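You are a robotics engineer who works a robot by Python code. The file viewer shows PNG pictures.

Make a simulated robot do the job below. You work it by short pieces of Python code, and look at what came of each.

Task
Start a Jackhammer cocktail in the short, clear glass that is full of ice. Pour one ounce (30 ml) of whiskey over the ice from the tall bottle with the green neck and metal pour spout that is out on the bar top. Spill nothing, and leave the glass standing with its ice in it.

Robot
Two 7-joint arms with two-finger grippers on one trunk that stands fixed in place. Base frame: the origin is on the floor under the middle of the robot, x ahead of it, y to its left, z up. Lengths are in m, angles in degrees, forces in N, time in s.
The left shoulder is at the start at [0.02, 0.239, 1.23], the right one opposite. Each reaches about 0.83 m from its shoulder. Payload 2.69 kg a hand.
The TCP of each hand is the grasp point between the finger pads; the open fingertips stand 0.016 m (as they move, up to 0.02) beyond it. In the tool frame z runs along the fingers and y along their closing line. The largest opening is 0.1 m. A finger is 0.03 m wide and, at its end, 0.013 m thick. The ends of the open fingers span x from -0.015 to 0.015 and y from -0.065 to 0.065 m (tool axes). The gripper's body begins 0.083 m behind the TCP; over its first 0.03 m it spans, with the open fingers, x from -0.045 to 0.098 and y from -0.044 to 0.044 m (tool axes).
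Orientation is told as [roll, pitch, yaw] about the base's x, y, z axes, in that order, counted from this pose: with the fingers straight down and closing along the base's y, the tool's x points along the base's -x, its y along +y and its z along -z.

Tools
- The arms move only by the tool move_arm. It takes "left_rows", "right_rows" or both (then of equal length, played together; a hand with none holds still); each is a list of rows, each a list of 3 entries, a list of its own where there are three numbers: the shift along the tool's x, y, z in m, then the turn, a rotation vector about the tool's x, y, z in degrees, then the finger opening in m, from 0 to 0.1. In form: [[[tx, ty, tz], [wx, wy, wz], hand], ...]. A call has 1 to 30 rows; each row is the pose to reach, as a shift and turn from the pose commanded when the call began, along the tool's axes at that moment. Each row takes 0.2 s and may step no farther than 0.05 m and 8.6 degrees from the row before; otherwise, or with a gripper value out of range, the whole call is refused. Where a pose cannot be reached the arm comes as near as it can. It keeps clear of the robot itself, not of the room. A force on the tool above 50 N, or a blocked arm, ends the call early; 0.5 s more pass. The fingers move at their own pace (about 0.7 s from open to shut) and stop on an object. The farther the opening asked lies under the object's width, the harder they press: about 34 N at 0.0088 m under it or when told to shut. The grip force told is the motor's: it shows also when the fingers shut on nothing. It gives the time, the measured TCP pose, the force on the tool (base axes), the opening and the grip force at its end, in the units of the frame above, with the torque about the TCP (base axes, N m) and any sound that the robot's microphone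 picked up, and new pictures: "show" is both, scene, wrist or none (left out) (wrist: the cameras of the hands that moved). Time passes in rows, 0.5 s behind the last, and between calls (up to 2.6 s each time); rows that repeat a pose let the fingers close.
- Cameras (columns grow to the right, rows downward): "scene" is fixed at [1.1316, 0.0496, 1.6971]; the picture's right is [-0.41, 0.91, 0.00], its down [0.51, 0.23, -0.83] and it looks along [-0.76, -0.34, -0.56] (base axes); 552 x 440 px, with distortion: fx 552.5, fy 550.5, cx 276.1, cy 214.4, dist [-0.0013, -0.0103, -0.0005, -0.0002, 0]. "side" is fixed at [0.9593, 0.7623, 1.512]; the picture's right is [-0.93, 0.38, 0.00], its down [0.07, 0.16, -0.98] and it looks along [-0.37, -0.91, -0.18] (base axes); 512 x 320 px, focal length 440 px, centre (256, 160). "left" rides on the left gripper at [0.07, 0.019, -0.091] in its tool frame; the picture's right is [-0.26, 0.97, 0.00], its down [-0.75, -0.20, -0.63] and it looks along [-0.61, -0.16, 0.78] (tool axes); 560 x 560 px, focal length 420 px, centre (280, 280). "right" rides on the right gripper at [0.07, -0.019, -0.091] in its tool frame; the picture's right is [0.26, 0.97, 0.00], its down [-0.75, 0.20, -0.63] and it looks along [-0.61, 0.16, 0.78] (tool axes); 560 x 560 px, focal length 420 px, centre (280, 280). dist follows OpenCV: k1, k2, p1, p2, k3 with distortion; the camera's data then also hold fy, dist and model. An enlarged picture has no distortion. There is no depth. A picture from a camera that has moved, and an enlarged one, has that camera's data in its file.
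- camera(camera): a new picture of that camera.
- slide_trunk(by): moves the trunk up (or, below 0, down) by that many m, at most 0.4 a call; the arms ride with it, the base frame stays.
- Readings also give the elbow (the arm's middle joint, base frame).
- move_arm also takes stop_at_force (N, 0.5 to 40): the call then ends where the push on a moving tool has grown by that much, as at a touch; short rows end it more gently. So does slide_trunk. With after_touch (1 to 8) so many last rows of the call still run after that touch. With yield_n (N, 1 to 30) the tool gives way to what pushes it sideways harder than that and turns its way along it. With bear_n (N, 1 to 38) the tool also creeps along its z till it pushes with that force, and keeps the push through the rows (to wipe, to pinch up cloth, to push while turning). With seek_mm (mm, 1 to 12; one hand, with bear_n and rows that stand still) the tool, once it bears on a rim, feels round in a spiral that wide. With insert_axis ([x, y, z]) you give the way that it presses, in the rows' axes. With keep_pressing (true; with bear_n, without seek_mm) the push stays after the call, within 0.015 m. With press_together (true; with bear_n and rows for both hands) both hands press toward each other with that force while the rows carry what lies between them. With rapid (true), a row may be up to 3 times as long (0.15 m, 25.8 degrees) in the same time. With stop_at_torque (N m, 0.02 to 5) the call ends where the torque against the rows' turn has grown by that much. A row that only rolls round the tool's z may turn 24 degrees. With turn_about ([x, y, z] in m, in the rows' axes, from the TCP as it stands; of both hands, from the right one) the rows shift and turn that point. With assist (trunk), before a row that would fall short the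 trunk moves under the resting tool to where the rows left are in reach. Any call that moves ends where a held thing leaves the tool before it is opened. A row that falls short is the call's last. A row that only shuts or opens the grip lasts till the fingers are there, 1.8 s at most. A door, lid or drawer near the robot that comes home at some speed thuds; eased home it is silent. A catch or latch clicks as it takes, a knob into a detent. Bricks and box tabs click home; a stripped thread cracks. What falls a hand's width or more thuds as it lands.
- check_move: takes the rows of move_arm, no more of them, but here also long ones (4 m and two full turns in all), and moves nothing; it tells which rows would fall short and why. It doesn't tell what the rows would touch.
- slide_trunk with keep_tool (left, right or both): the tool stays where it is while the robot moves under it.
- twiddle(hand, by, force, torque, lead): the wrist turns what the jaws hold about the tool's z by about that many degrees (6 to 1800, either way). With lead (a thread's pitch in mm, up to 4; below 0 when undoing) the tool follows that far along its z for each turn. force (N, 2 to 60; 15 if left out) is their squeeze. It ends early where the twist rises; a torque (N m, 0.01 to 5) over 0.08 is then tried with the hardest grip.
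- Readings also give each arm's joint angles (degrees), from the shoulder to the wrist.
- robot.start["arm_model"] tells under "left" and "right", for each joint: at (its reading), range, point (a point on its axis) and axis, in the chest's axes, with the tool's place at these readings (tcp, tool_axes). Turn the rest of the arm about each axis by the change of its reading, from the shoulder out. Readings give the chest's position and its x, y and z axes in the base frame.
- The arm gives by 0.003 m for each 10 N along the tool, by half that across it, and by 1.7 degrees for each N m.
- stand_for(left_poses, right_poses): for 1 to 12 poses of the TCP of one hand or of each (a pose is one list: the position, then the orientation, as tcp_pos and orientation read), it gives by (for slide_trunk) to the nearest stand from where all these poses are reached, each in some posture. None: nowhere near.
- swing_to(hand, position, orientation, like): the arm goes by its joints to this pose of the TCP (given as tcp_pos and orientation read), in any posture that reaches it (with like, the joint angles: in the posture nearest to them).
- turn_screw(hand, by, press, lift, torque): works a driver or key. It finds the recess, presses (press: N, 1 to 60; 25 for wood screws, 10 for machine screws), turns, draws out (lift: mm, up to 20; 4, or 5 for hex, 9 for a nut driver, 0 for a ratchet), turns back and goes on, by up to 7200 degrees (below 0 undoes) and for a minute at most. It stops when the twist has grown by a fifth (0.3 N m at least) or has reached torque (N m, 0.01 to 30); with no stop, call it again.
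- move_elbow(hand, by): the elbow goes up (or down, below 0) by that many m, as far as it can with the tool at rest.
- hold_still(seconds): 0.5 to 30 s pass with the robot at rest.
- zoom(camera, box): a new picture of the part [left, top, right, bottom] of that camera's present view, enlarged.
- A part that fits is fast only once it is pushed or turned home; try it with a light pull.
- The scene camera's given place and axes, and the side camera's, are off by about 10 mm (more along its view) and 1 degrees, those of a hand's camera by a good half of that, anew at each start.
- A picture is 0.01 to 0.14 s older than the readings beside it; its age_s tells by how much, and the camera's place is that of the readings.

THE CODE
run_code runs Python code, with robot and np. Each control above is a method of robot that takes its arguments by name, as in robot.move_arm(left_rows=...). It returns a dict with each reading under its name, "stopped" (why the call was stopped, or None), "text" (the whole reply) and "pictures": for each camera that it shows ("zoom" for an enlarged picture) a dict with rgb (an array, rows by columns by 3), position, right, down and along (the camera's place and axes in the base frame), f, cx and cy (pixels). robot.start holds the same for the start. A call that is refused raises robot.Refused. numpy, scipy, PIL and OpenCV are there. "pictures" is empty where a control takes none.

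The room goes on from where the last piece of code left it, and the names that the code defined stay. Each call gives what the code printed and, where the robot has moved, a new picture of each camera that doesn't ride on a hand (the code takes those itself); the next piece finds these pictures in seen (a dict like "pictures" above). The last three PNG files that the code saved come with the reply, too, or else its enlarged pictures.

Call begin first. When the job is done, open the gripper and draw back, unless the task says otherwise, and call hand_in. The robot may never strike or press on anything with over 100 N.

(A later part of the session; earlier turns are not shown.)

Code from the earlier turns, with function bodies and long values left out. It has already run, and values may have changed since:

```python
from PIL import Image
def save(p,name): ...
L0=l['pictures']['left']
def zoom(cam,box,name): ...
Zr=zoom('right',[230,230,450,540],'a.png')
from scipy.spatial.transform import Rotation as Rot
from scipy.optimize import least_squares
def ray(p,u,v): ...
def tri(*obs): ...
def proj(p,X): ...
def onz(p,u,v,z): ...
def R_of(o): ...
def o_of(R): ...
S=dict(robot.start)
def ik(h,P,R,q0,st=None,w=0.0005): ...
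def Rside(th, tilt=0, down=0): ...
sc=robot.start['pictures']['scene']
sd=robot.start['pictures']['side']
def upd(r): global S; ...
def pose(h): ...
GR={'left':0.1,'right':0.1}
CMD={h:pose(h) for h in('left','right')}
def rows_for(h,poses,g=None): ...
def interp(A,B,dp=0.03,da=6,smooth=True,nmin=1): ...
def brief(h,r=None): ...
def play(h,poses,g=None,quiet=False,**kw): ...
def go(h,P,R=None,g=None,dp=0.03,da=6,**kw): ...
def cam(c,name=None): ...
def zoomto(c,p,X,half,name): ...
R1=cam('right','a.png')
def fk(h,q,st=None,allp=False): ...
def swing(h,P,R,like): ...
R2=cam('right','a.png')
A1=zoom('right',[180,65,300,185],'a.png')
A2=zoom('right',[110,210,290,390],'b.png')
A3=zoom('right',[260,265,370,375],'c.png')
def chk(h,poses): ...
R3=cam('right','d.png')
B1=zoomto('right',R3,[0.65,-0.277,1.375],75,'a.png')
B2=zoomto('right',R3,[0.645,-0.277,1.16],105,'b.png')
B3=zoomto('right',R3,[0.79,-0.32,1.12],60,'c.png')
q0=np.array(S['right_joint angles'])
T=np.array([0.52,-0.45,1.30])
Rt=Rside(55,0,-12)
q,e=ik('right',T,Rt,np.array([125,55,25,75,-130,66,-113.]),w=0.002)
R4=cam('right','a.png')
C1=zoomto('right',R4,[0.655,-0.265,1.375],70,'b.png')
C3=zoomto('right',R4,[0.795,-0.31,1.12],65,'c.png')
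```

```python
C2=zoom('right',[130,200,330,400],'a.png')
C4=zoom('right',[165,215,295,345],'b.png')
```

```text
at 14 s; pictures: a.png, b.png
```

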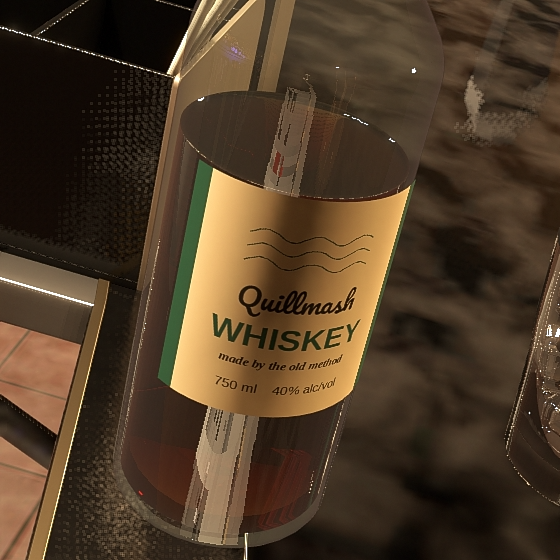

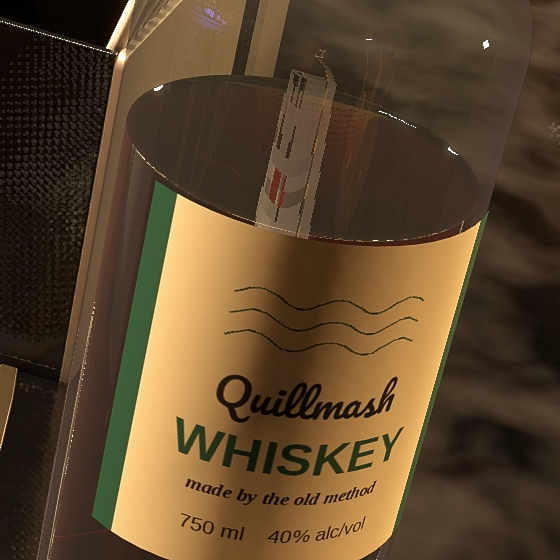

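```python
import cv2
def corr(p,c):
    M=np.stack([p['right'],p['down'],p['along']],1).astype(float)
    U,_,Vt=np.linalg.svd(M);M=U@Vt
    M2=M@Rot.from_rotvec(c[3:6]).as_matrix();o=dict(p)
    o['position']=np.array(p['position'])+M@c[:3];o['right'],o['down'],o['along']=M2.T
    return o
PT={'tip':[(A1,347,79),(B1,254,81),(Zr,351,524),(R1,379,484)],
'vent':[(A1,194,314),(B1,149,343),(C1,190,206)],
'knee':[(A1,255,212),(B1,194,228),(C1,259,95),(Zr,357,460)],
'l1':[(A2,190,237),(B2,216,247),(C2,198,160),(C4,156,180),(Zr,318,147)],
'l2':[(A2,168,396),(B2,206,381),(C2,158,378),(C4,92,516),(Zr,305,70)],
'l3':[(A2,202,250),(B2,235,249),(C2,212,169),(C4,177,194),(Zr,306,149)],
'l4':[(A2,180,407),(B2,223,384),(C2,171,388),(C4,110,529),(Zr,296,70)]}
CI={'rim':('g',[(A3,[(148,135),(160,95),(200,68),(255,58),(330,68),(400,102),(455,155),(483,225),(465,275),(420,301),(365,307),(290,293),(220,255),(170,195)]),
 (B3,[(121,75),(135,35),(175,5),(330,12),(400,60),(435,110),(444,155),(425,195),(380,217),(320,223),(250,212),(185,180),(138,130)]),
 (C3,[(177,65),(195,36),(250,24),(330,36),(410,68),(470,108),(450,215),(400,212),(330,198),(260,170),(205,125)]),
 (Zr,[(122,262),(175,297),(229,268),(140,287),(210,290)])]),
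'gb':('g',[(A3,[(80,415),(100,465),(150,508),(220,530),(280,520)]),(B3,[(96,350),(120,395),(170,428),(230,441),(290,428)]),(C3,[(98,405),(130,450),(190,488),(270,505),(325,493)])]),
'bb':('b',[(A2,[(146,470),(175,505),(245,527),(300,513)]),(B2,[(136,420),(165,447),(220,459),(280,443)]),(C2,[(114,480),(145,520),(200,543),(260,546),(305,525)])]),
'liq':('b',[(C4,[(126,120),(140,97),(180,80),(240,75),(330,90),(420,127),(470,170),(482,200),(460,228),(380,241),(300,236),(220,212),(160,175)]),
 (A2,[(184,180),(205,147),(270,133),(340,155),(385,195),(392,230),(370,265),(300,279)]),(B2,[(151,150),(175,105),(255,82),(325,100),(365,155),(345,205),(300,232),(250,240),(190,225)])]),
'cap':('b',[(A1,[(171,337),(185,357),(220,372),(255,376),(283,362)]),(B1,[(118,355),(135,380),(175,391),(215,386),(232,367)]),(C1,[(167,237),(215,253),(270,265)])])}
ang=np.linspace(0,2*np.pi,361)
def circ(c,r,z): return np.stack([c[0]+r*np.cos(ang),c[1]+r*np.sin(ang),np.full_like(ang,z)],1)
def cdist(uv,pts):
    a=uv[:-1];d=uv[1:]-a;out=[]
    for p in np.array(pts,float):
        t=np.clip(((p-a)*d).sum(1)/(d*d).sum(1),0,1);e=p-(a+t[:,None]*d);n=np.linalg.norm(e,axis=1);i=n.argmin()
        out.append(n[i]*np.sign(d[i,0]*e[i,1]-d[i,1]*e[i,0]))
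    return np.array(out)
x0=np.r_[np.zeros(6),0.795,-0.31,0.648,-0.265,[0.042,1.168,0.037,1.07,0.037,1.07,0.034,1.19,0.01,1.355],np.concatenate([tri(*PT[k])[0] for k in PT])]
def res(x,verb=False):
    c=x[:6];out=[c[:3]/0.005*0.5,c[3:]/0.01*0.5];cen={'g':x[6:8],'b':x[8:10]}
    for i,(k,(w,obs)) in enumerate(CI.items()):
        for p,pts in obs:
            e=cdist(proj(corr(p,c),circ(cen[w],x[10+2*i],x[11+2*i])),pts)*420/p['f'];out.append(e*0.7)
            if verb: print(k,e.round(1))
    for i,(k,obs) in enumerate(PT.items()):
        for p,u,v in obs:
            e=(proj(corr(p,c),x[20+3*i:23+3*i])[0]-[u,v])*420/p['f'];out.append(e)
            if verb: print(k,e.round(1),end=';')
    return np.concatenate(out)
s=least_squares(res,x0,loss='soft_l1',x_scale=0.01);x=s.x;res(x,True)
CR=x[:6];print('\ncam',CR[:3].round(4),np.degrees(CR[3:]).round(2),'glass',x[6:8].round(4),'bottle',x[8:10].round(4))
for i,k in enumerate(CI): print(k,x[10+2*i:12+2*i].round(4))
for i,k in enumerate(PT): print(k,x[20+3*i:23+3*i].round(4),'r',np.linalg.norm(x[20+3*i:22+3*i]-x[8:10]).round(4),'az',np.degrees(np.arctan2(x[21+3*i]-x[9],x[20+3*i]-x[8])).round(1))
XF=x.copy()
```

```text
rim [-0.5 -0.2 -0.6 -0.6 -0.1 -0.1 -0.3  0.1  0.5  0.3  0.2  0.4  0.1 -1.1]
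rim [ 0.   0.9  1.3  0.4 -0.9 -1.   0.2  1.1  0.3 -0.3 -0.4 -0.6 -0.9]
rim [-0.2  0.3  0.7  0.7  0.5  0.1 -0.6 -0.4  0.7  1.6  0.7]
rim [ 0.3 -0.2 -0.5 -0.8  0.1]
gb [-0.2  0.4  0.4  0.4  0.2]
gb [ 0.1  0.1 -0.2 -0.2 -0.1]
gb [ 0.6  0.4 -0.1 -0.9 -0.9]
bb [-0.4 -0.   0.4  0.2]
bb [ 1.5  1.  -0.5 -1. ]
bb [-0.4  0.3 -0.   0.2 -1.1]
liq [ 0.4  0.6  0.6  0.7  0.3 -0.  -0.2  0.8  0.7 -0.2  0.5  0.5 -0.1]
liq [-0.8  0.7 -0.1 -1.8 -1.2  0.3  2.4  1.5]
liq [-2.8 -0.5 -0.2  0.8  0.9 -0.8 -1.3 -0.9 -0.5]
cap [ 0.2 -0.2 -0.3 -0.5 -0.3]
cap [ 0.1  1.2  0.6 -0.3 -0.3]
cap [0.2 0.3 0.6]
tip [ 0.2 -0.4];tip [-0.2 -1.2];tip [ 0.2 -0.5];tip [-0.9 -3.5];vent [-0.2  0.2];vent [ 0.1 -0.3];vent [-0.1  0.1];knee [0.3 0.3];knee [-0.2  0.3];knee [-0.2 -0.2];knee [-0.1  0.5];l1 [-0.2 -0.2];l1 [ 1.2 -0.1];l1 [-0.   0.1];l1 [-0.5  0.5];l1 [0.9 0.8];l2 [ 0.2 -0.6];l2 [-0.1 -0.1];l2 [-0.4  0.1];l2 [-0.4  0.4];l2 [-0.9  0.8];l3 [-0.1 -1. ];l3 [1.3 0.1];l3 [0.2 0.1];l3 [-0.2  0.4];l3 [ 2.3 -0.2];l4 [-0.3 -0.7];l4 [ 0.1 -0.2];l4 [-0.5  0. ];l4 [0.  0.8];l4 [-0.7  0.8];
cam [ 0.0062 -0.0008  0.0089] [-0.85 -0.   -0.06] glass [ 0.7985 -0.3143] bottle [ 0.6559 -0.2676]
rim [0.0419 1.1657]
gb [0.0341 1.0728]
bb [0.0384 1.0775]
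liq [0.0346 1.2037]
cap [0.0098 1.348 ]
tip [ 0.666  -0.2708  1.3956] r 0.0106 az -17.9
vent [ 0.6492 -0.2652  1.3535] r 0.0071 az 160.8
knee [ 0.656  -0.2678  1.3721] r 0.0003 az -62.3
l1 [ 0.6184 -0.2744  1.2043] r 0.0382 az -169.6
l2 [ 0.6187 -0.2738  1.129 ] r 0.0377 az -170.4
l3 [ 0.62   -0.2799  1.2043] r 0.038 az -161.1
l4 [ 0.6201 -0.2795  1.1291] r 0.0378 az -161.5
at 14 s; pictures: none, as the robot has not moved
```

```python
cr=lambda p:corr(p,CR)
BC=XF[8:10].copy();GC=XF[6:8].copy();ZRIM=XF[11];TIP0=XF[20:23].copy()
print('straw',tri((cr(R2),199,188),(cr(R4),219,178),(sc,285,315)))
print('straw L',tri((L0,157,409),(sc,285,315),(sd,208,213)),tri((L0,198,423),(sc,297,321),(sd,222,211)))
print('caddy corner',tri((cr(R2),127,160),(cr(R4),134,171)), onz(cr(R2),83,200,1.2), onz(cr(R4),83,198,1.2))
print('cube corners',tri((cr(A3),168,105),(cr(C3),197,48)),tri((cr(A3),250,106),(cr(C3),275,49)),tri((cr(A3),250,148),(cr(C3),281,89)))
def overlay(p,curves,name,pts=()):
    im=np.ascontiguousarray(np.asarray(p['rgb']).astype(np.uint8)).copy()
    for c in curves:
        uv=proj(p,c)
        for u,v in uv[::3]:
            if 0<=u<im.shape[1] and 0<=v<im.shape[0]: im[int(v),int(u)]=(0,255,255)
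    for X in pts:
        u,v=proj(p,X)[0];cv2.drawMarker(im,(int(u),int(v)),(0,255,0),cv2.MARKER_CROSS,9,1)
    Image.fromarray(im).save(name)
D1=zoom('right',[150,60,370,280],'b.png')
overlay(cr(D1),[circ(BC,r,z) for r,z in[(0.038,1.22),(0.038,1.24),(0.02,1.27),(0.015,1.32)]],'a.png')
Pg=np.r_[BC,1.178]
for th in (60,66,72):
    q,e=ik('right',Pg,Rside(th),np.array([115,38,15,60,-118,66,-123.]),w=0.002);print(th,q.round(0),round(e,3))
```

```text
straw (array([ 0.7016, -0.1447,  1.2294]), [0.0064, 0.0055, 0.0118])
straw L (array([ 0.6891, -0.1498,  1.2209]), [0.0087, 0.0101, 0.013]) (array([ 0.6892, -0.1148,  1.2343]), [0.0058, 0.0091, 0.0085])
caddy corner (array([0.6804, 0.0165, 1.1764]), [0.0004, 0.0004]) [ 0.585  -0.1105  1.2   ] [ 0.5702 -0.1442  1.2   ]
cube corners (array([ 0.7705, -0.2875,  1.1723]), [0.0001, 0.0001]) (array([ 0.788 , -0.2964,  1.1748]), [0.0002, 0.0002]) (array([ 0.7849, -0.3039,  1.1687]), [0.0, 0.0])
60 [ 117.   37.   20.   65. -114.   65. -126.] 0.0
66 [ 112.   34.   20.   55. -117.   74. -121.] 0.0
72 [ 107.   31.   21.   44. -118.   83. -115.] 0.001
at 14 s; pictures: b.png, a.png
```

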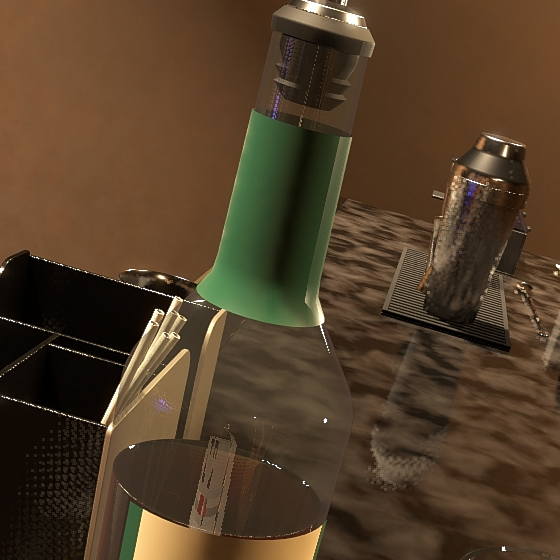

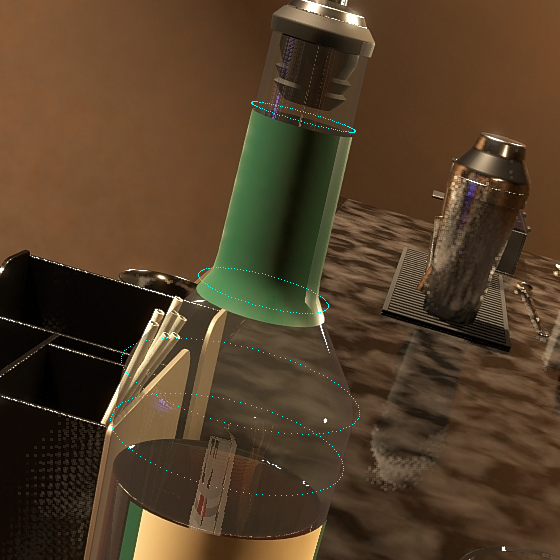

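```python
TH=66;Rg=Rside(TH);zg=Rg[:,2]
Ppre=Pg-0.11*zg
chk('right',[(Ppre+[0,0,0.06],Rg),(Ppre,Rg),(Pg,Rg),(Pg+[0,0,0.1],Rg)])
go('right',Ppre+[0,0,0.06],Rg)
r=go('right',Ppre,Rg,dp=0.02);print(r['text'])
R5=cam('right','b.png')
overlay(cr(R5),[circ(BC,0.038,1.129),circ(BC,0.038,1.2043),circ(BC,0.0346,1.2037),circ(BC,0.038,1.077),circ(GC,0.042,ZRIM)],'a.png',[Ppre,Pg])
```

```text
every row is in reach
right t 16.3 [0.6109, -0.3665, 1.2393] [-140.4, 89.9, 106.0] F [0.2, -1.0, -0.4] M [0.04, 0.02, 0.01] w 0.0999 0.1 q [123.1, 36.3, -1.7, 53.6, -108.9, 90.6, -115.7] stop None
   err [-0.3  1.6  1.3] [0.1  0.03 0.4 ]
right t 17.8 [0.6115, -0.3673, 1.1784] [-177.0, 89.8, 69.4] F [0.0, 0.4, 0.0] M [0.04, -0.03, -0.01] w 0.0999 0.0 q [115.1, 36.6, -0.3, 52.0, -107.1, 91.7, -121.2] stop None
   err [0.3 0.8 0.4] [ 0.19 -0.07  0.4 ]
time_s: 17.8
left_tcp_pos: [0.4285, 0.0468, 1.3748]
left_orientation: [0.2, 0.1, -0.1]
left_ft_force: [0.4, -0.9, 0.0]
left_moment: [0.0, -0.01, -0.01]
left_gripper_width: 0.1
left_grasp_force: 0.2
left_joint angles: [161.2, -6.3, 29.9, 63.9, -4.7, -96.0, 29.7]
left_elbow: [0.1469, 0.1893, 1.5222]
right_tcp_pos: [0.6115, -0.3673, 1.1784]
right_orientation: [-177.0, 89.8, 69.4]
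right_ft_force: [0.0, 0.4, 0.0]
right_moment: [0.04, -0.03, -0.01]
right_gripper_width: 0.0999
right_grasp_force: 0.0
right_joint angles: [115.1, 36.6, -0.3, 52.0, -107.1, 91.7, -121.2]
right_elbow: [0.2683, -0.4313, 1.3119]
right joints allow a turn about the tool's z of: [290.0, -60.0]
trunk travel left (down, up): [-0.456, 0.234]
chest position: [0.0206, -0.0005, 1.2291]
chest axes: [[0.9998, 0.0001, -0.0173], [-0.0001, 1.0, 0.0001], [0.0173, -0.0001, 0.9998]]
at 18 s; pictures: scene, side, b.png, a.png
```

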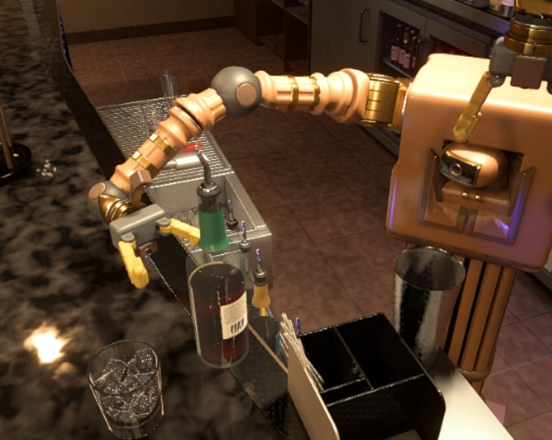

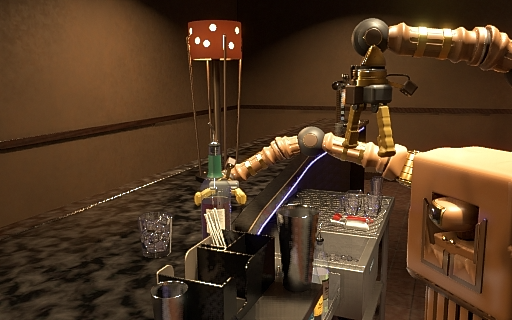

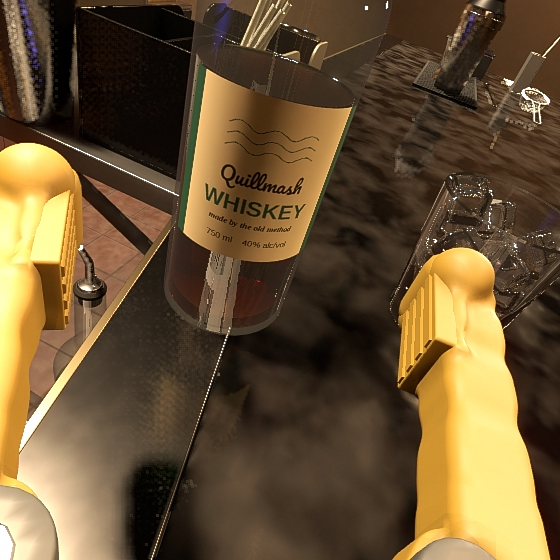

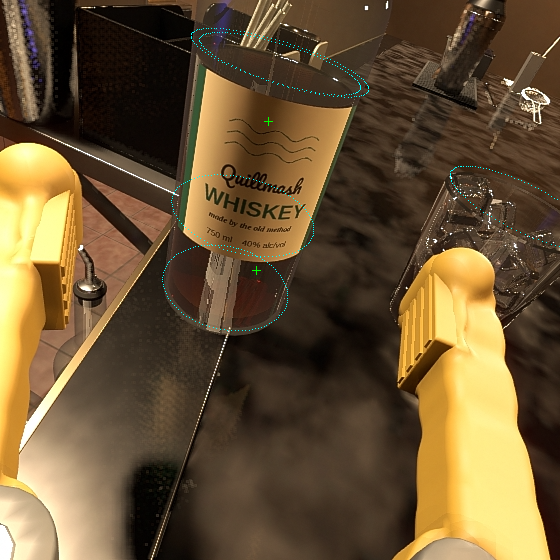

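```python
E1=zoom('right',[180,10,380,210],'a.png')
E2=zoom('right',[150,170,330,350],'b.png')
E3=zoom('right',[370,155,560,345],'c.png')
```

```text
at 18 s; pictures: a.png, b.png, c.png
```

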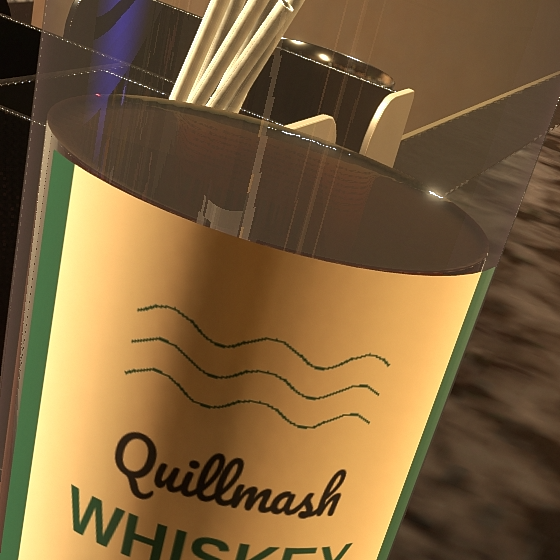

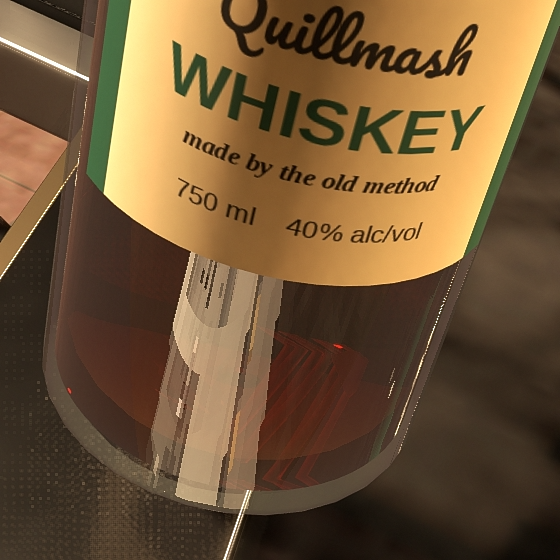

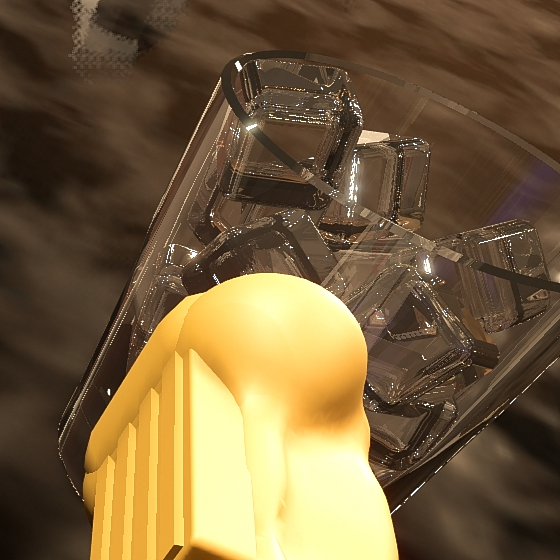

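```python
PT['l1'].append((E1,55,150));PT['l3'].append((E1,72,164));PT['l2'].append((E2,86,176));PT['l4'].append((E2,103,195))
PT['tip']=PT['tip'][:3]
PT['w1']=[(C4,234,290),(E1,137,310),(A2,237,298),(C2,251,229)]
PT['w2']=[(C4,424,299),(E1,390,366),(A2,352,304),(C2,373,236)]
PT['c1']=[(A3,168,105),(C3,197,48),(E3,248,61)]
PT['c2']=[(A3,250,106),(C3,275,49),(E3,345,68)]
CI['rim'][1].append((E3,[(221,80),(235,58),(275,50),(340,60),(420,88),(500,127),(550,162),(550,292),(490,275),(400,236),(320,190),(260,145),(230,108)]))
CI['liq'][1].append((E1,[(48,125),(70,103),(125,95),(200,106),(300,135),(400,176),(460,213),(488,250),(470,270),(400,272),(300,252),(200,222),(110,183)]))
CI['bb'][1].append((E2,[(46,400),(85,458),(150,498),(250,515),(340,501),(390,470)]))
x0=np.r_[XF[:20],np.concatenate([tri(*[(cr(p),u,v) for p,u,v in PT[k]])[0] for k in PT])]
def report(x):
    print('\ncam',x[:3].round(4),np.degrees(x[3:6]).round(2),'glass',x[6:8].round(4),'bottle',x[8:10].round(4))
    for i,k in enumerate(CI): print(k,x[10+2*i:12+2*i].round(4))
    for i,k in enumerate(PT): print(k,x[20+3*i:23+3*i].round(4),'r',np.linalg.norm(x[20+3*i:22+3*i]-x[8:10]).round(4),'az',np.degrees(np.arctan2(x[21+3*i]-x[9],x[20+3*i]-x[8])).round(1))
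s=least_squares(res,x0,loss='soft_l1',x_scale=0.01);res(s.x,True);report(s.x);XF2=s.x
```

```text
rim [-0.2 -0.2 -0.9 -1.  -0.6 -0.6 -0.7  0.1  0.8  0.8  0.7  0.8  0.6 -0.6]
rim [ 1.1  1.6  1.5 -0.2 -1.7 -1.9 -0.5  0.9  0.5  0.1  0.3  0.3  0.3]
rim [-0.9  0.   0.6  0.8  0.7  0.6 -0.3 -0.5  0.4  1.1  0.1]
rim [-0.1  0.8  0.2 -0.2  1.1]
rim [-0.8 -0.8 -0.1  0.1  0.1  0.4 -0.5  0.4 -0.1 -0.7 -0.6  0.  -0.3]
gb [-0.5  0.5  0.7  0.6  0. ]
gb [ 0.5  0.7  0.3 -0.  -0.6]
gb [-0.4 -0.  -0.1 -0.7 -0.7]
bb [-0.1  0.1  0.3  0.2]
bb [ 2.6  1.8 -0.3 -1.2]
bb [-0.9 -0.7 -0.9 -0.4 -1. ]
bb [ 0.1  1.6  1.7 -0.2 -0.6 -0.7]
liq [-0.2  0.6  0.9  1.1  0.8  0.7  1.   2.   1.1 -0.7 -0.3 -0.5 -1.2]
liq [-0.8  0.4 -0.6 -2.3 -1.4  0.5  2.7  1.9]
liq [-1.9 -0.1 -0.4  0.2  0.3 -1.1 -1.4 -0.7 -0. ]
liq [ 0.3 -0.6  0.6  0.1 -0.8 -1.  -0.9  0.4  1.3  0.2 -1.  -0.6  0.3]
cap [-0.5  0.4  0.5  0.4 -0.2]
cap [ 0.   1.4  0.8 -0.2 -1.1]
cap [0.9 0.3 1.3]
tip [-0.  0.];tip [-0.1  0.1];tip [-0.1  0.2];vent [-0.1 -0.6];vent [ 1.1 -0.4];vent [-1.3  0.8];knee [ 0.1 -0.5];knee [0.4 0.4];knee [-1.8  0.6];knee [-0.2  2.2];l1 [ 0.5 -0.6];l1 [ 2.6 -0.7];l1 [-0.3  0.7];l1 [-0.8  1. ];l1 [0.6 1.1];l1 [-0.3 -0.1];l2 [ 0.5 -1. ];l2 [ 0.5 -0.6];l2 [-1.   0.6];l2 [-0.9  0.8];l2 [-0.6  0.1];l2 [ 0.1 -0.3];l3 [ 0.1 -1.2];l3 [2.9 0.1];l3 [-0.4  0.5];l3 [-0.8  0.9];l3 [ 1.9 -0.1];l3 [ 0.4 -0.3];l4 [-0.  -1.2];l4 [ 0.7 -0.8];l4 [-1.1  0.3];l4 [-0.6  1.1];l4 [-0.4  0.1];l4 [ 0.1 -0.1];w1 [-0.5  0.5];w1 [ 0.6 -0.6];w1 [ 0.3 -0. ];w1 [-0.9  1.1];w2 [-0.4  1.3];w2 [ 0.3 -0.5];w2 [ 0.1 -0.9];w2 [-0.2  1.4];c1 [ 0.5 -0.2];c1 [-0.8  1. ];c1 [ 0.2 -0.3];c2 [-0.2 -0.5];c2 [-1.1  0.2];c2 [0.5 0.2];
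cam [ 0.007  -0.0047 -0.0009] [-1.2  -0.07  0.07] glass [ 0.7998 -0.3147] bottle [ 0.6548 -0.2661]
rim [0.0426 1.1664]
gb [0.036  1.0723]
bb [0.0391 1.0743]
liq [0.0353 1.2052]
cap [0.0103 1.3533]
tip [ 0.6656 -0.2694  1.4006] r 0.0113 az -17.0
vent [ 0.6482 -0.2641  1.3588] r 0.0069 az 163.3
knee [ 0.655  -0.2666  1.3778] r 0.0006 az -73.7
l1 [ 0.617  -0.2732  1.206 ] r 0.0385 az -169.3
l2 [ 0.6173 -0.2717  1.1277] r 0.038 az -171.5
l3 [ 0.6179 -0.2793  1.2063] r 0.0392 az -160.3
l4 [ 0.6185 -0.2777  1.1282] r 0.0381 az -162.2
w1 [ 0.6259 -0.2916  1.1924] r 0.0386 az -138.5
w2 [ 0.6589 -0.3068  1.1941] r 0.0409 az -84.2
c1 [ 0.7735 -0.2862  1.1709] r 0.1204 az -9.6
c2 [ 0.7891 -0.2961  1.1754] r 0.1376 az -12.6
at 18 s; pictures: none, as the robot has not moved
```

```python
CR=XF2[:6];BC=np.array([0.655,-0.2665]);GC=np.array([0.7993,-0.3146]);ZRIM=1.1662
for i in range(3):
    r=upd(robot.hold_still(seconds=8));print({k:v for k,v in r.items() if k.startswith('right') and ('force' in k or 'mom' in k)})
print(r['text'])
Pg=np.r_[BC,1.180]+0.002*zg
r=go('right',Pg,Rg,dp=0.02,stop_at_force=5)
R6=cam('right','a.png')
```

```text
{'right_ft_force': [-0.4, -0.7, -0.8], 'right_mean force': [-0.02, 0.02, -0.06], 'right_moment': [-0.01, -0.02, 0.0], 'right_grasp_force': 0.0}
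{'right_ft_force': [0.3, -0.7, 0.3], 'right_mean force': [-0.14, 0.0, 0.02], 'right_moment': [-0.02, 0.01, 0.01], 'right_grasp_force': 0.0}
{'right_ft_force': [0.5, -0.9, 0.6], 'right_mean force': [0.11, 0.07, 0.02], 'right_moment': [0.0, -0.01, 0.02], 'right_grasp_force': 0.0}
time_s: 41.8
left_tcp_pos: [0.4285, 0.0468, 1.3747]
left_orientation: [0.2, 0.1, -0.1]
left_ft_force: [0.0, -0.1, -0.4]
left_mean force: [0.07, 0.02, -0.02]
left_moment: [0.04, -0.04, -0.02]
left_gripper_width: 0.1
left_grasp_force: 0.1
left_joint angles: [161.2, -6.3, 29.9, 63.9, -4.7, -96.0, 29.7]
left_elbow: [0.1469, 0.1893, 1.5222]
right_tcp_pos: [0.6115, -0.3673, 1.1782]
right_orientation: [-128.5, 90.0, 117.7]
right_ft_force: [0.5, -0.9, 0.6]
right_mean force: [0.11, 0.07, 0.02]
right_moment: [0.0, -0.01, 0.02]
right_gripper_width: 0.0999
right_grasp_force: 0.0
right_joint angles: [115.1, 36.6, -0.3, 52.0, -107.1, 91.7, -121.2]
right_elbow: [0.2683, -0.4313, 1.3119]
trunk travel left (down, up): [-0.456, 0.234]
chest position: [0.0206, -0.0005, 1.2291]
chest axes: [[0.9998, 0.0, -0.0173], [0.0, 1.0, 0.0001], [0.0173, -0.0001, 0.9998]]
right t 46.9 [0.6557, -0.2648, 1.1799] [-48.6, 90.0, -162.5] F [0.0, -0.5, -0.4] M [-0.01, 0.01, -0.02] w 0.0999 0.0 q [114.5, 27.5, 5.8, 56.0, -103.1, 80.7, -123.4] stop None
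   err [-0.1 -0.1 -0.1] [-0.   0.   0.1]
at 47 s; pictures: scene, side, a.png
```

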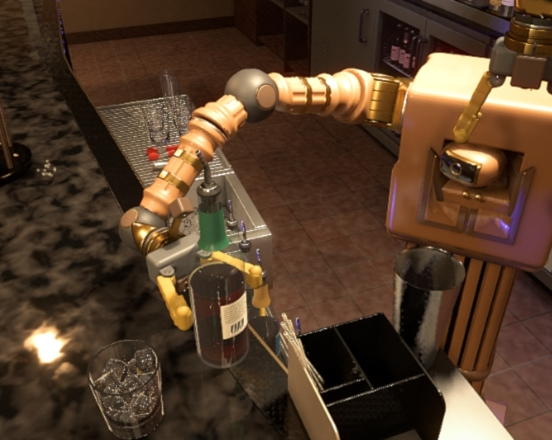

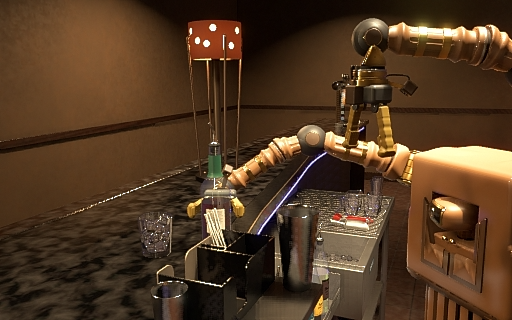

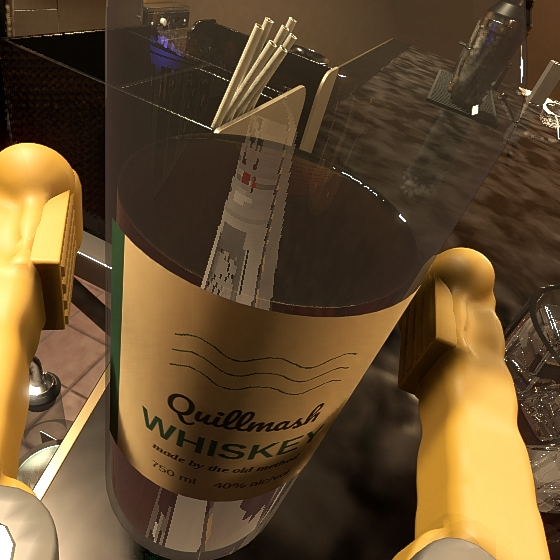

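```python
overlay(cr(R6),[circ(BC,0.038,1.1282),circ(BC,0.038,1.206),circ(BC,0.035,1.205),circ(BC,0.038,1.075)],'b.png',[Pg])
def grip(h,ws):
    rows=[[[0,0,0],[0,0,0],float(w)] for w in ws];GR[h]=ws[-1]
    r=upd(robot.move_arm(**{h+'_rows':rows}));brief(h);print(r.get(h+'_mean force'),[l for l in r['text'].split('\n') if 'sound' in l or 'hear' in l]);return r
grip('right',[0.094,0.088,0.084,0.084])
R7=cam('right','a.png')
```

```text
right t 48.3 [0.6561, -0.2647, 1.1799] [45.4, 89.9, -68.4] F [-0.6, 0.7, 0.1] M [0.02, -0.02, -0.01] w 0.0839 0.0 q [114.5, 27.4, 5.7, 56.0, -103.1, 80.6, -123.4] stop None
[0.08, -0.05, -0.07] []
at 48 s; pictures: scene, side, b.png, a.png
```

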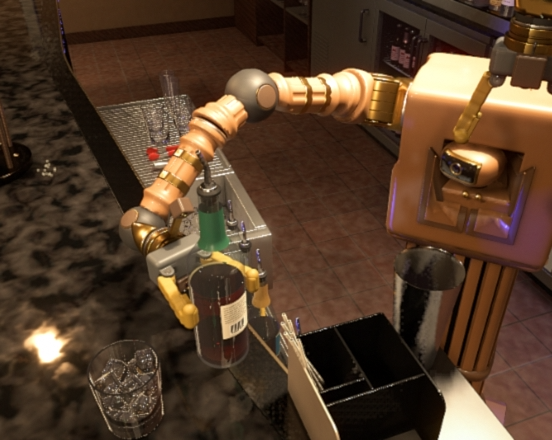

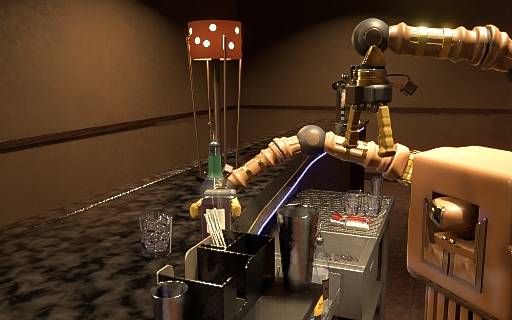

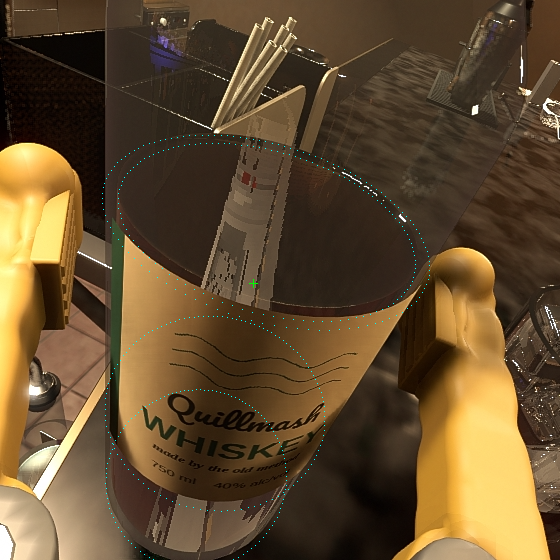

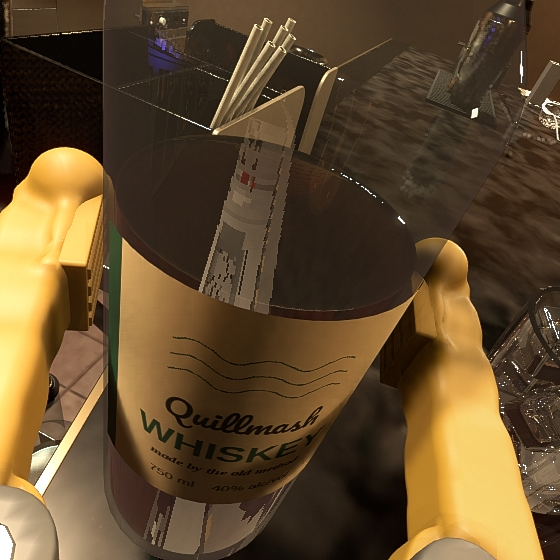

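```python
grip('right',[0.080,0.080,0.080,0.080])
grip('right',[0.0765,0.0765,0.0765,0.0765])
grip('right',[0.073,0.073,0.073,0.073])
R7=cam('right','a.png')
```

```text
right t 49.3 [0.6557, -0.2649, 1.1796] [99.8, 90.0, -13.7] F [-0.5, -0.9, 0.2] M [0.01, -0.04, -0.01] w 0.0799 0.1 q [114.3, 27.4, 5.8, 55.8, -103.1, 80.9, -123.3] stop None
[-0.12, 0.05, -0.02] []
right t 50.3 [0.6554, -0.2648, 1.18] [-165.9, 90.0, 80.2] F [-1.6, 0.7, -0.9] M [-0.02, -0.05, -0.01] w 0.0773 0.6 q [114.6, 27.5, 5.8, 56.4, -102.9, 80.5, -123.6] stop None
[-1.53, -0.25, -0.83] []
right t 51.5 [0.6552, -0.2648, 1.1801] [149.0, 89.8, 35.2] F [-0.5, -0.6, -0.2] M [-0.06, -0.06, -0.08] w 0.0768 12.5 q [114.5, 27.5, 5.8, 56.2, -102.9, 80.7, -123.6] stop None
[-1.98, 0.26, -0.27] []
at 52 s; pictures: scene, side, a.png
```

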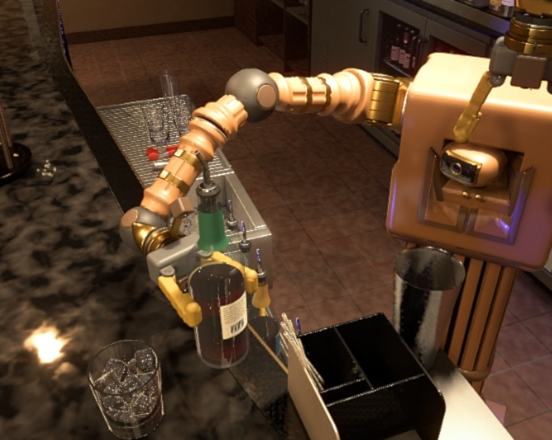

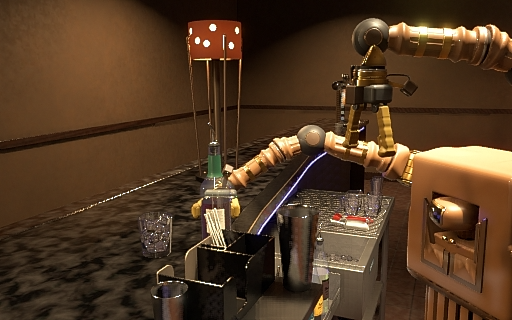

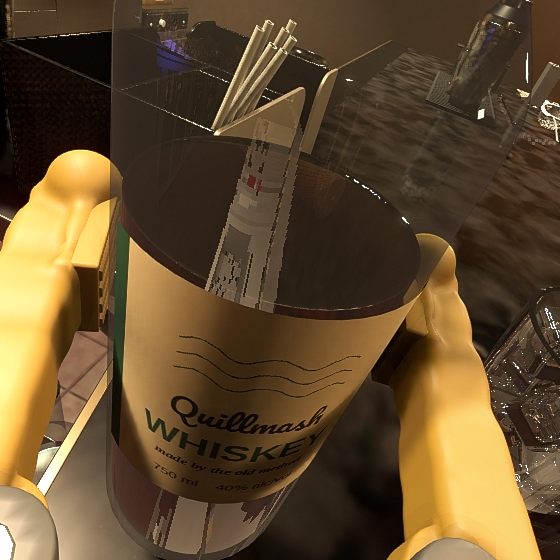

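```python
grip('right',[0.068,0.064,0.06,0.06,0.06])
R8=cam('right');G8=pose('right')
go('right',Pg+[0,0,0.04],Rg,dp=0.008)
r=upd(robot.hold_still(seconds=5));brief('right');print(r['right_mean force'])
R9=cam('right','a.png')
```

```text
right t 52.9 [0.654, -0.2657, 1.1801] [133.2, 89.9, 19.5] F [-1.5, -0.7, 0.9] M [-0.08, -0.03, -0.05] w 0.0768 32.2 q [114.5, 27.5, 5.8, 56.1, -103.0, 80.7, -123.7] stop None
[-1.98, 0.12, 0.34] []
right t 55.8 [0.6551, -0.2649, 1.2198] [-159.1, 89.9, 87.0] F [0.2, 0.5, -9.8] M [-0.02, 0.01, -0.02] w 0.0768 33.3 q [119.5, 27.0, 4.4, 57.2, -103.3, 80.4, -120.0] stop None
   err [-0.7 -0.2 -0.2] [ 0.1  -0.01  0.1 ]
right t 60.8 [0.6551, -0.265, 1.2199] [-163.1, 89.8, 83.4] F [0.0, 0.4, -9.6] M [0.03, 0.02, 0.0] w 0.0768 32.7 q [119.5, 27.0, 4.4, 57.2, -103.3, 80.4, -120.0] stop None
[0.11, -0.07, -9.94]
at 61 s; pictures: scene, side, a.png
```

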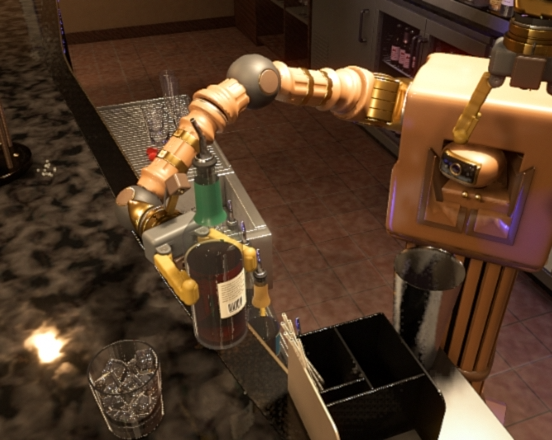

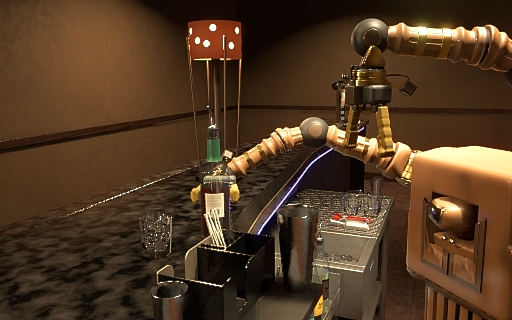

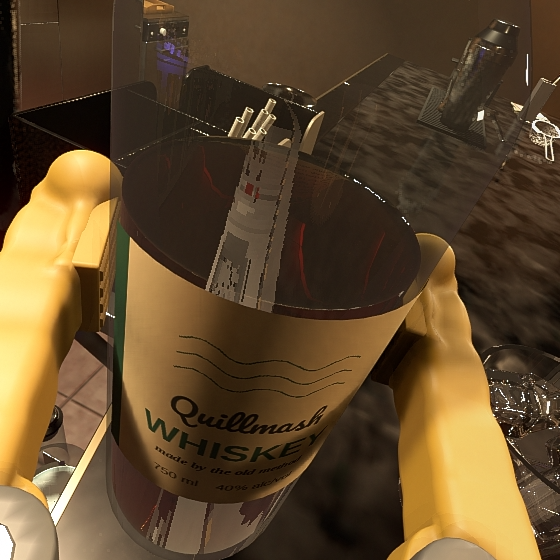

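```python
print('rail spout',tri((cr(R4),87,355),(cr(R2),93,329),(cr(R5),81,247)))
print('caddy near top corner',tri((cr(R5),72,9),(cr(R6),5,38)), 'fin',tri((cr(R6),304,87),(cr(E1),333,116),(cr(D1),187,350)),'straw',tri((cr(R6),292,20),(cr(D1),178,314)))
TIPT=np.array([0.219,0.0112,0.0005]);THP=74
U=np.array([np.sin(np.radians(THP)),-np.cos(np.radians(THP)),0]);V=np.array([-U[1],U[0],0])
TIPW=np.r_[GC,1.190]-0.008*U
def ppose(phi):
    R=Rside(THP,phi)
    if phi>=88: return TIPW-R@TIPT,R
    P88=TIPW-Rside(THP,88)@TIPT
    s=np.clip((80-phi)/50,0,1);s=s*s*(3-2*s)
    return P88+np.array([0,0,(1.225-P88[2])*s]),R
for phi in(0,30,60,70,80,85,88,95,105):
    P,R=ppose(phi);print(phi,P.round(3),'tip',(P+R@TIPT).round(3),'base',(P-0.107*R[:,0]).round(3))
chk('right',[ppose(p) for p in(0,30,60,80,90,100,110)])
```

```text
rail spout (array([ 0.58  , -0.1365,  1.0101]), [0.0003, 0.0003, 0.0001])
caddy near top corner (array([5.8880e-01, 7.0000e-04, 1.1571e+00]), [0.0008, 0.0008]) fin (array([ 0.783 , -0.0479,  1.1689]), [0.0006, 0.0004, 0.0003]) straw (array([ 0.7054, -0.1506,  1.2255]), [0.0015, 0.0015])
0 [ 0.581 -0.252  1.225] tip [ 0.592 -0.255  1.444] base [ 0.581 -0.252  1.118]
30 [ 0.581 -0.252  1.225] tip [ 0.695 -0.285  1.409] base [ 0.529 -0.238  1.132]
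60 [ 0.581 -0.252  1.205] tip [ 0.769 -0.306  1.304] base [ 0.492 -0.227  1.151]
70 [ 0.581 -0.252  1.197] tip [ 0.782 -0.31   1.261] base [ 0.484 -0.225  1.16 ]
80 [ 0.581 -0.252  1.194] tip [ 0.79  -0.312  1.221] base [ 0.479 -0.223  1.175]
85 [ 0.581 -0.252  1.194] tip [ 0.791 -0.312  1.201] base [ 0.478 -0.223  1.184]
88 [ 0.581 -0.252  1.194] tip [ 0.792 -0.312  1.19 ] base [ 0.478 -0.223  1.19 ]
95 [ 0.583 -0.253  1.22 ] tip [ 0.792 -0.312  1.19 ] base [ 0.48  -0.224  1.23 ]
105 [ 0.591 -0.255  1.257] tip [ 0.792 -0.312  1.19 ] base [ 0.492 -0.227  1.285]
every row is in reach
at 61 s; pictures: scene, side
```

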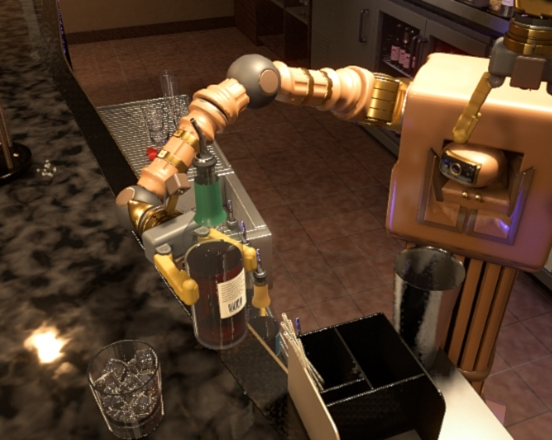

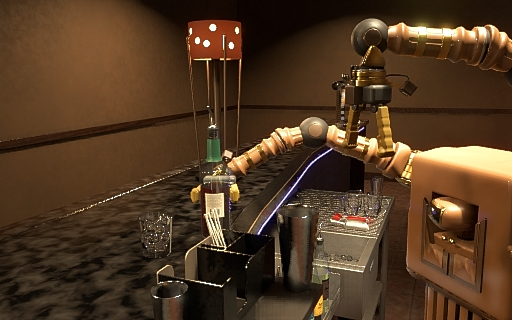

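```python
go('right',*ppose(0),dp=0.012,da=3)
upd(robot.hold_still(seconds=2))
def weigh(n=2,t=30):
    out=[]
    for i in range(n):
        r=upd(robot.hold_still(seconds=t));out.append(r['right_mean force'])
    out=np.array(out);print('weights',out.tolist(),'mean',out.mean(0).round(3));return out
W0=weigh(3)
brief('right')
M0=cam('right','a.png');M0pose=pose('right')
M0z=zoom('right',[100,90,440,430],'b.png')
```

```text
right t 63.2 [0.5807, -0.2526, 1.2251] [-41.7, 89.8, -147.7] F [0.3, -0.1, -9.7] M [0.02, -0.02, 0.01] w 0.0768 31.7 q [130.6, 30.6, 1.1, 75.8, -110.4, 83.4, -127.5] stop None
   err [-0.  -0.2  0.1] [-0.11  0.17  0.  ]
weights [[0.0, 0.06, -9.91], [-0.01, -0.01, -9.97], [-0.03, 0.01, -9.91]] mean [-0.013  0.02  -9.93 ]
right t 155.2 [0.5805, -0.2523, 1.2252] [-36.6, 89.8, -142.6] F [0.5, -0.1, -10.5] M [0.0, 0.0, -0.01] w 0.0768 32.6 q [130.6, 30.6, 1.1, 75.8, -110.4, 83.4, -127.5] stop None
at 155 s; pictures: scene, side, a.png, b.png
```

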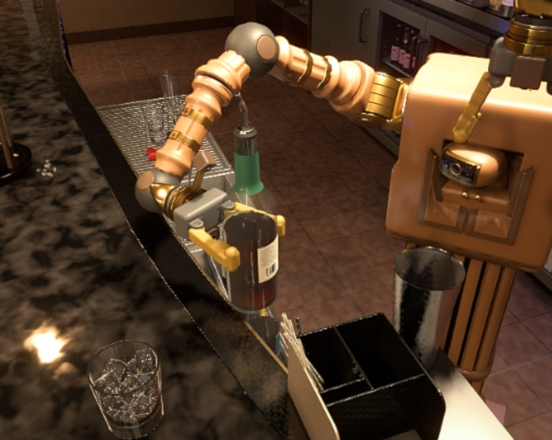

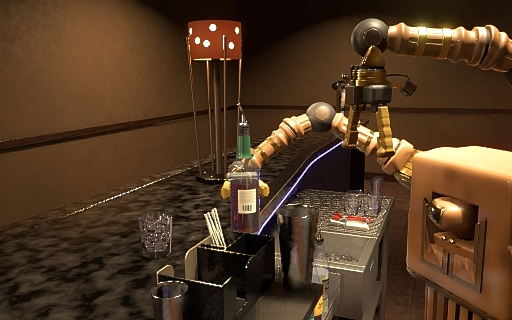

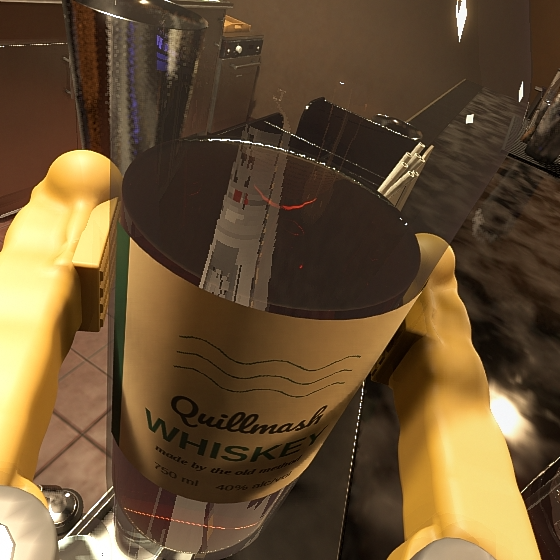

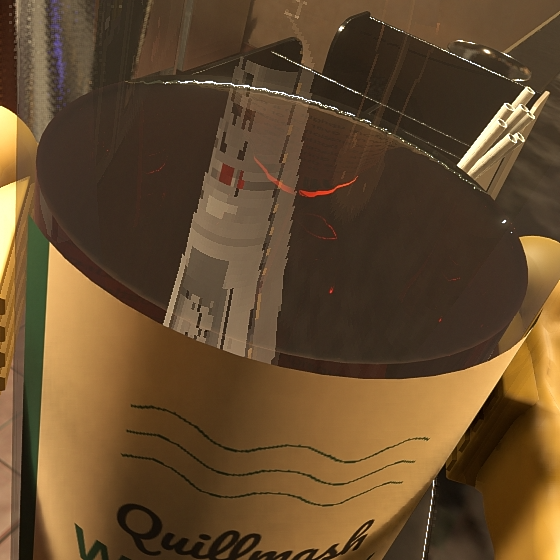

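```python
def enh(p,name,gain=2.5,sc_=2):
    im=np.asarray(p['rgb']).astype(float)/255
    im=np.clip(im*gain,0,1)**0.8
    im=cv2.resize((im*255).astype(np.uint8),None,fx=sc_,fy=sc_,interpolation=cv2.INTER_CUBIC)
    Image.fromarray(im).save(name);return im
liq0=[(36,160),(45,128),(65,103),(110,84),(160,81),(200,81),(250,88),(300,100),(350,116),(400,137),(450,165),(500,206),(520,240),(528,275),(519,310),(495,338),(450,358),(400,364),(340,363),(290,356),(160,306),(100,262),(60,220),(42,188)]
labtop=[(49,245),(80,277),(120,303),(165,326),(220,349),(275,365),(340,377),(400,379),(460,371),(505,353)]
def fitc(p,pts,r,x0):
    f=lambda x:cdist(proj(p,circ(x[:2],r,x[2])),pts)
    s=least_squares(f,x0,loss='soft_l1',x_scale=0.01);return s.x,f(s.x)
p=cr(M0z)
xl,e=fitc(p,liq0,0.0351,[0.581,-0.252,1.25]);print(xl,e.round(1))
xt,e=fitc(p,labtop,0.0387,[0.581,-0.252,1.25]);print(xt,e.round(1))
# wall silhouettes in the full picture
for u,v in[(110,20),(111,150),(112,480),(520,100),(470,200),(442,255)]:
    o,d=ray(cr(M0),u,v);n=np.cross(d,[0,0,1]);n/=np.linalg.norm(n);print(round(abs(n@(np.r_[xl[:2],0]-o)),4),end=' ')
im=enh(M0z,'a.png')
for u,v in proj(p,circ(xl[:2],0.0351,xl[2]))[::4]: cv2.circle(im,(int(2*u),int(2*v)),1,(0,255,255),-1)
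Image.fromarray(im).save('a.png')
enh(M0,'b.png');None
```

```text
[ 0.57982052 -0.25428904  1.25221753] [ 3.4  4.8  6.8  3.4 -3.4 -4.8 -7.3 -8.8 -8.5 -6.8 -3.8  0.9  0.2  0.2
  0.3  2.1  1.6 -0.8 -0.9 -0.2 -2.4 -4.6 -2.7  0.3]
[ 0.57965288 -0.2538008   1.2534936 ] [-0.5  2.   0.4 -0.9 -0.5 -0.5  0.4  0.3  0.4 -0.4]
0.0378 0.0376 0.0367 0.0344 0.0361 0.0372
at 155 s; pictures: a.png, b.png
```

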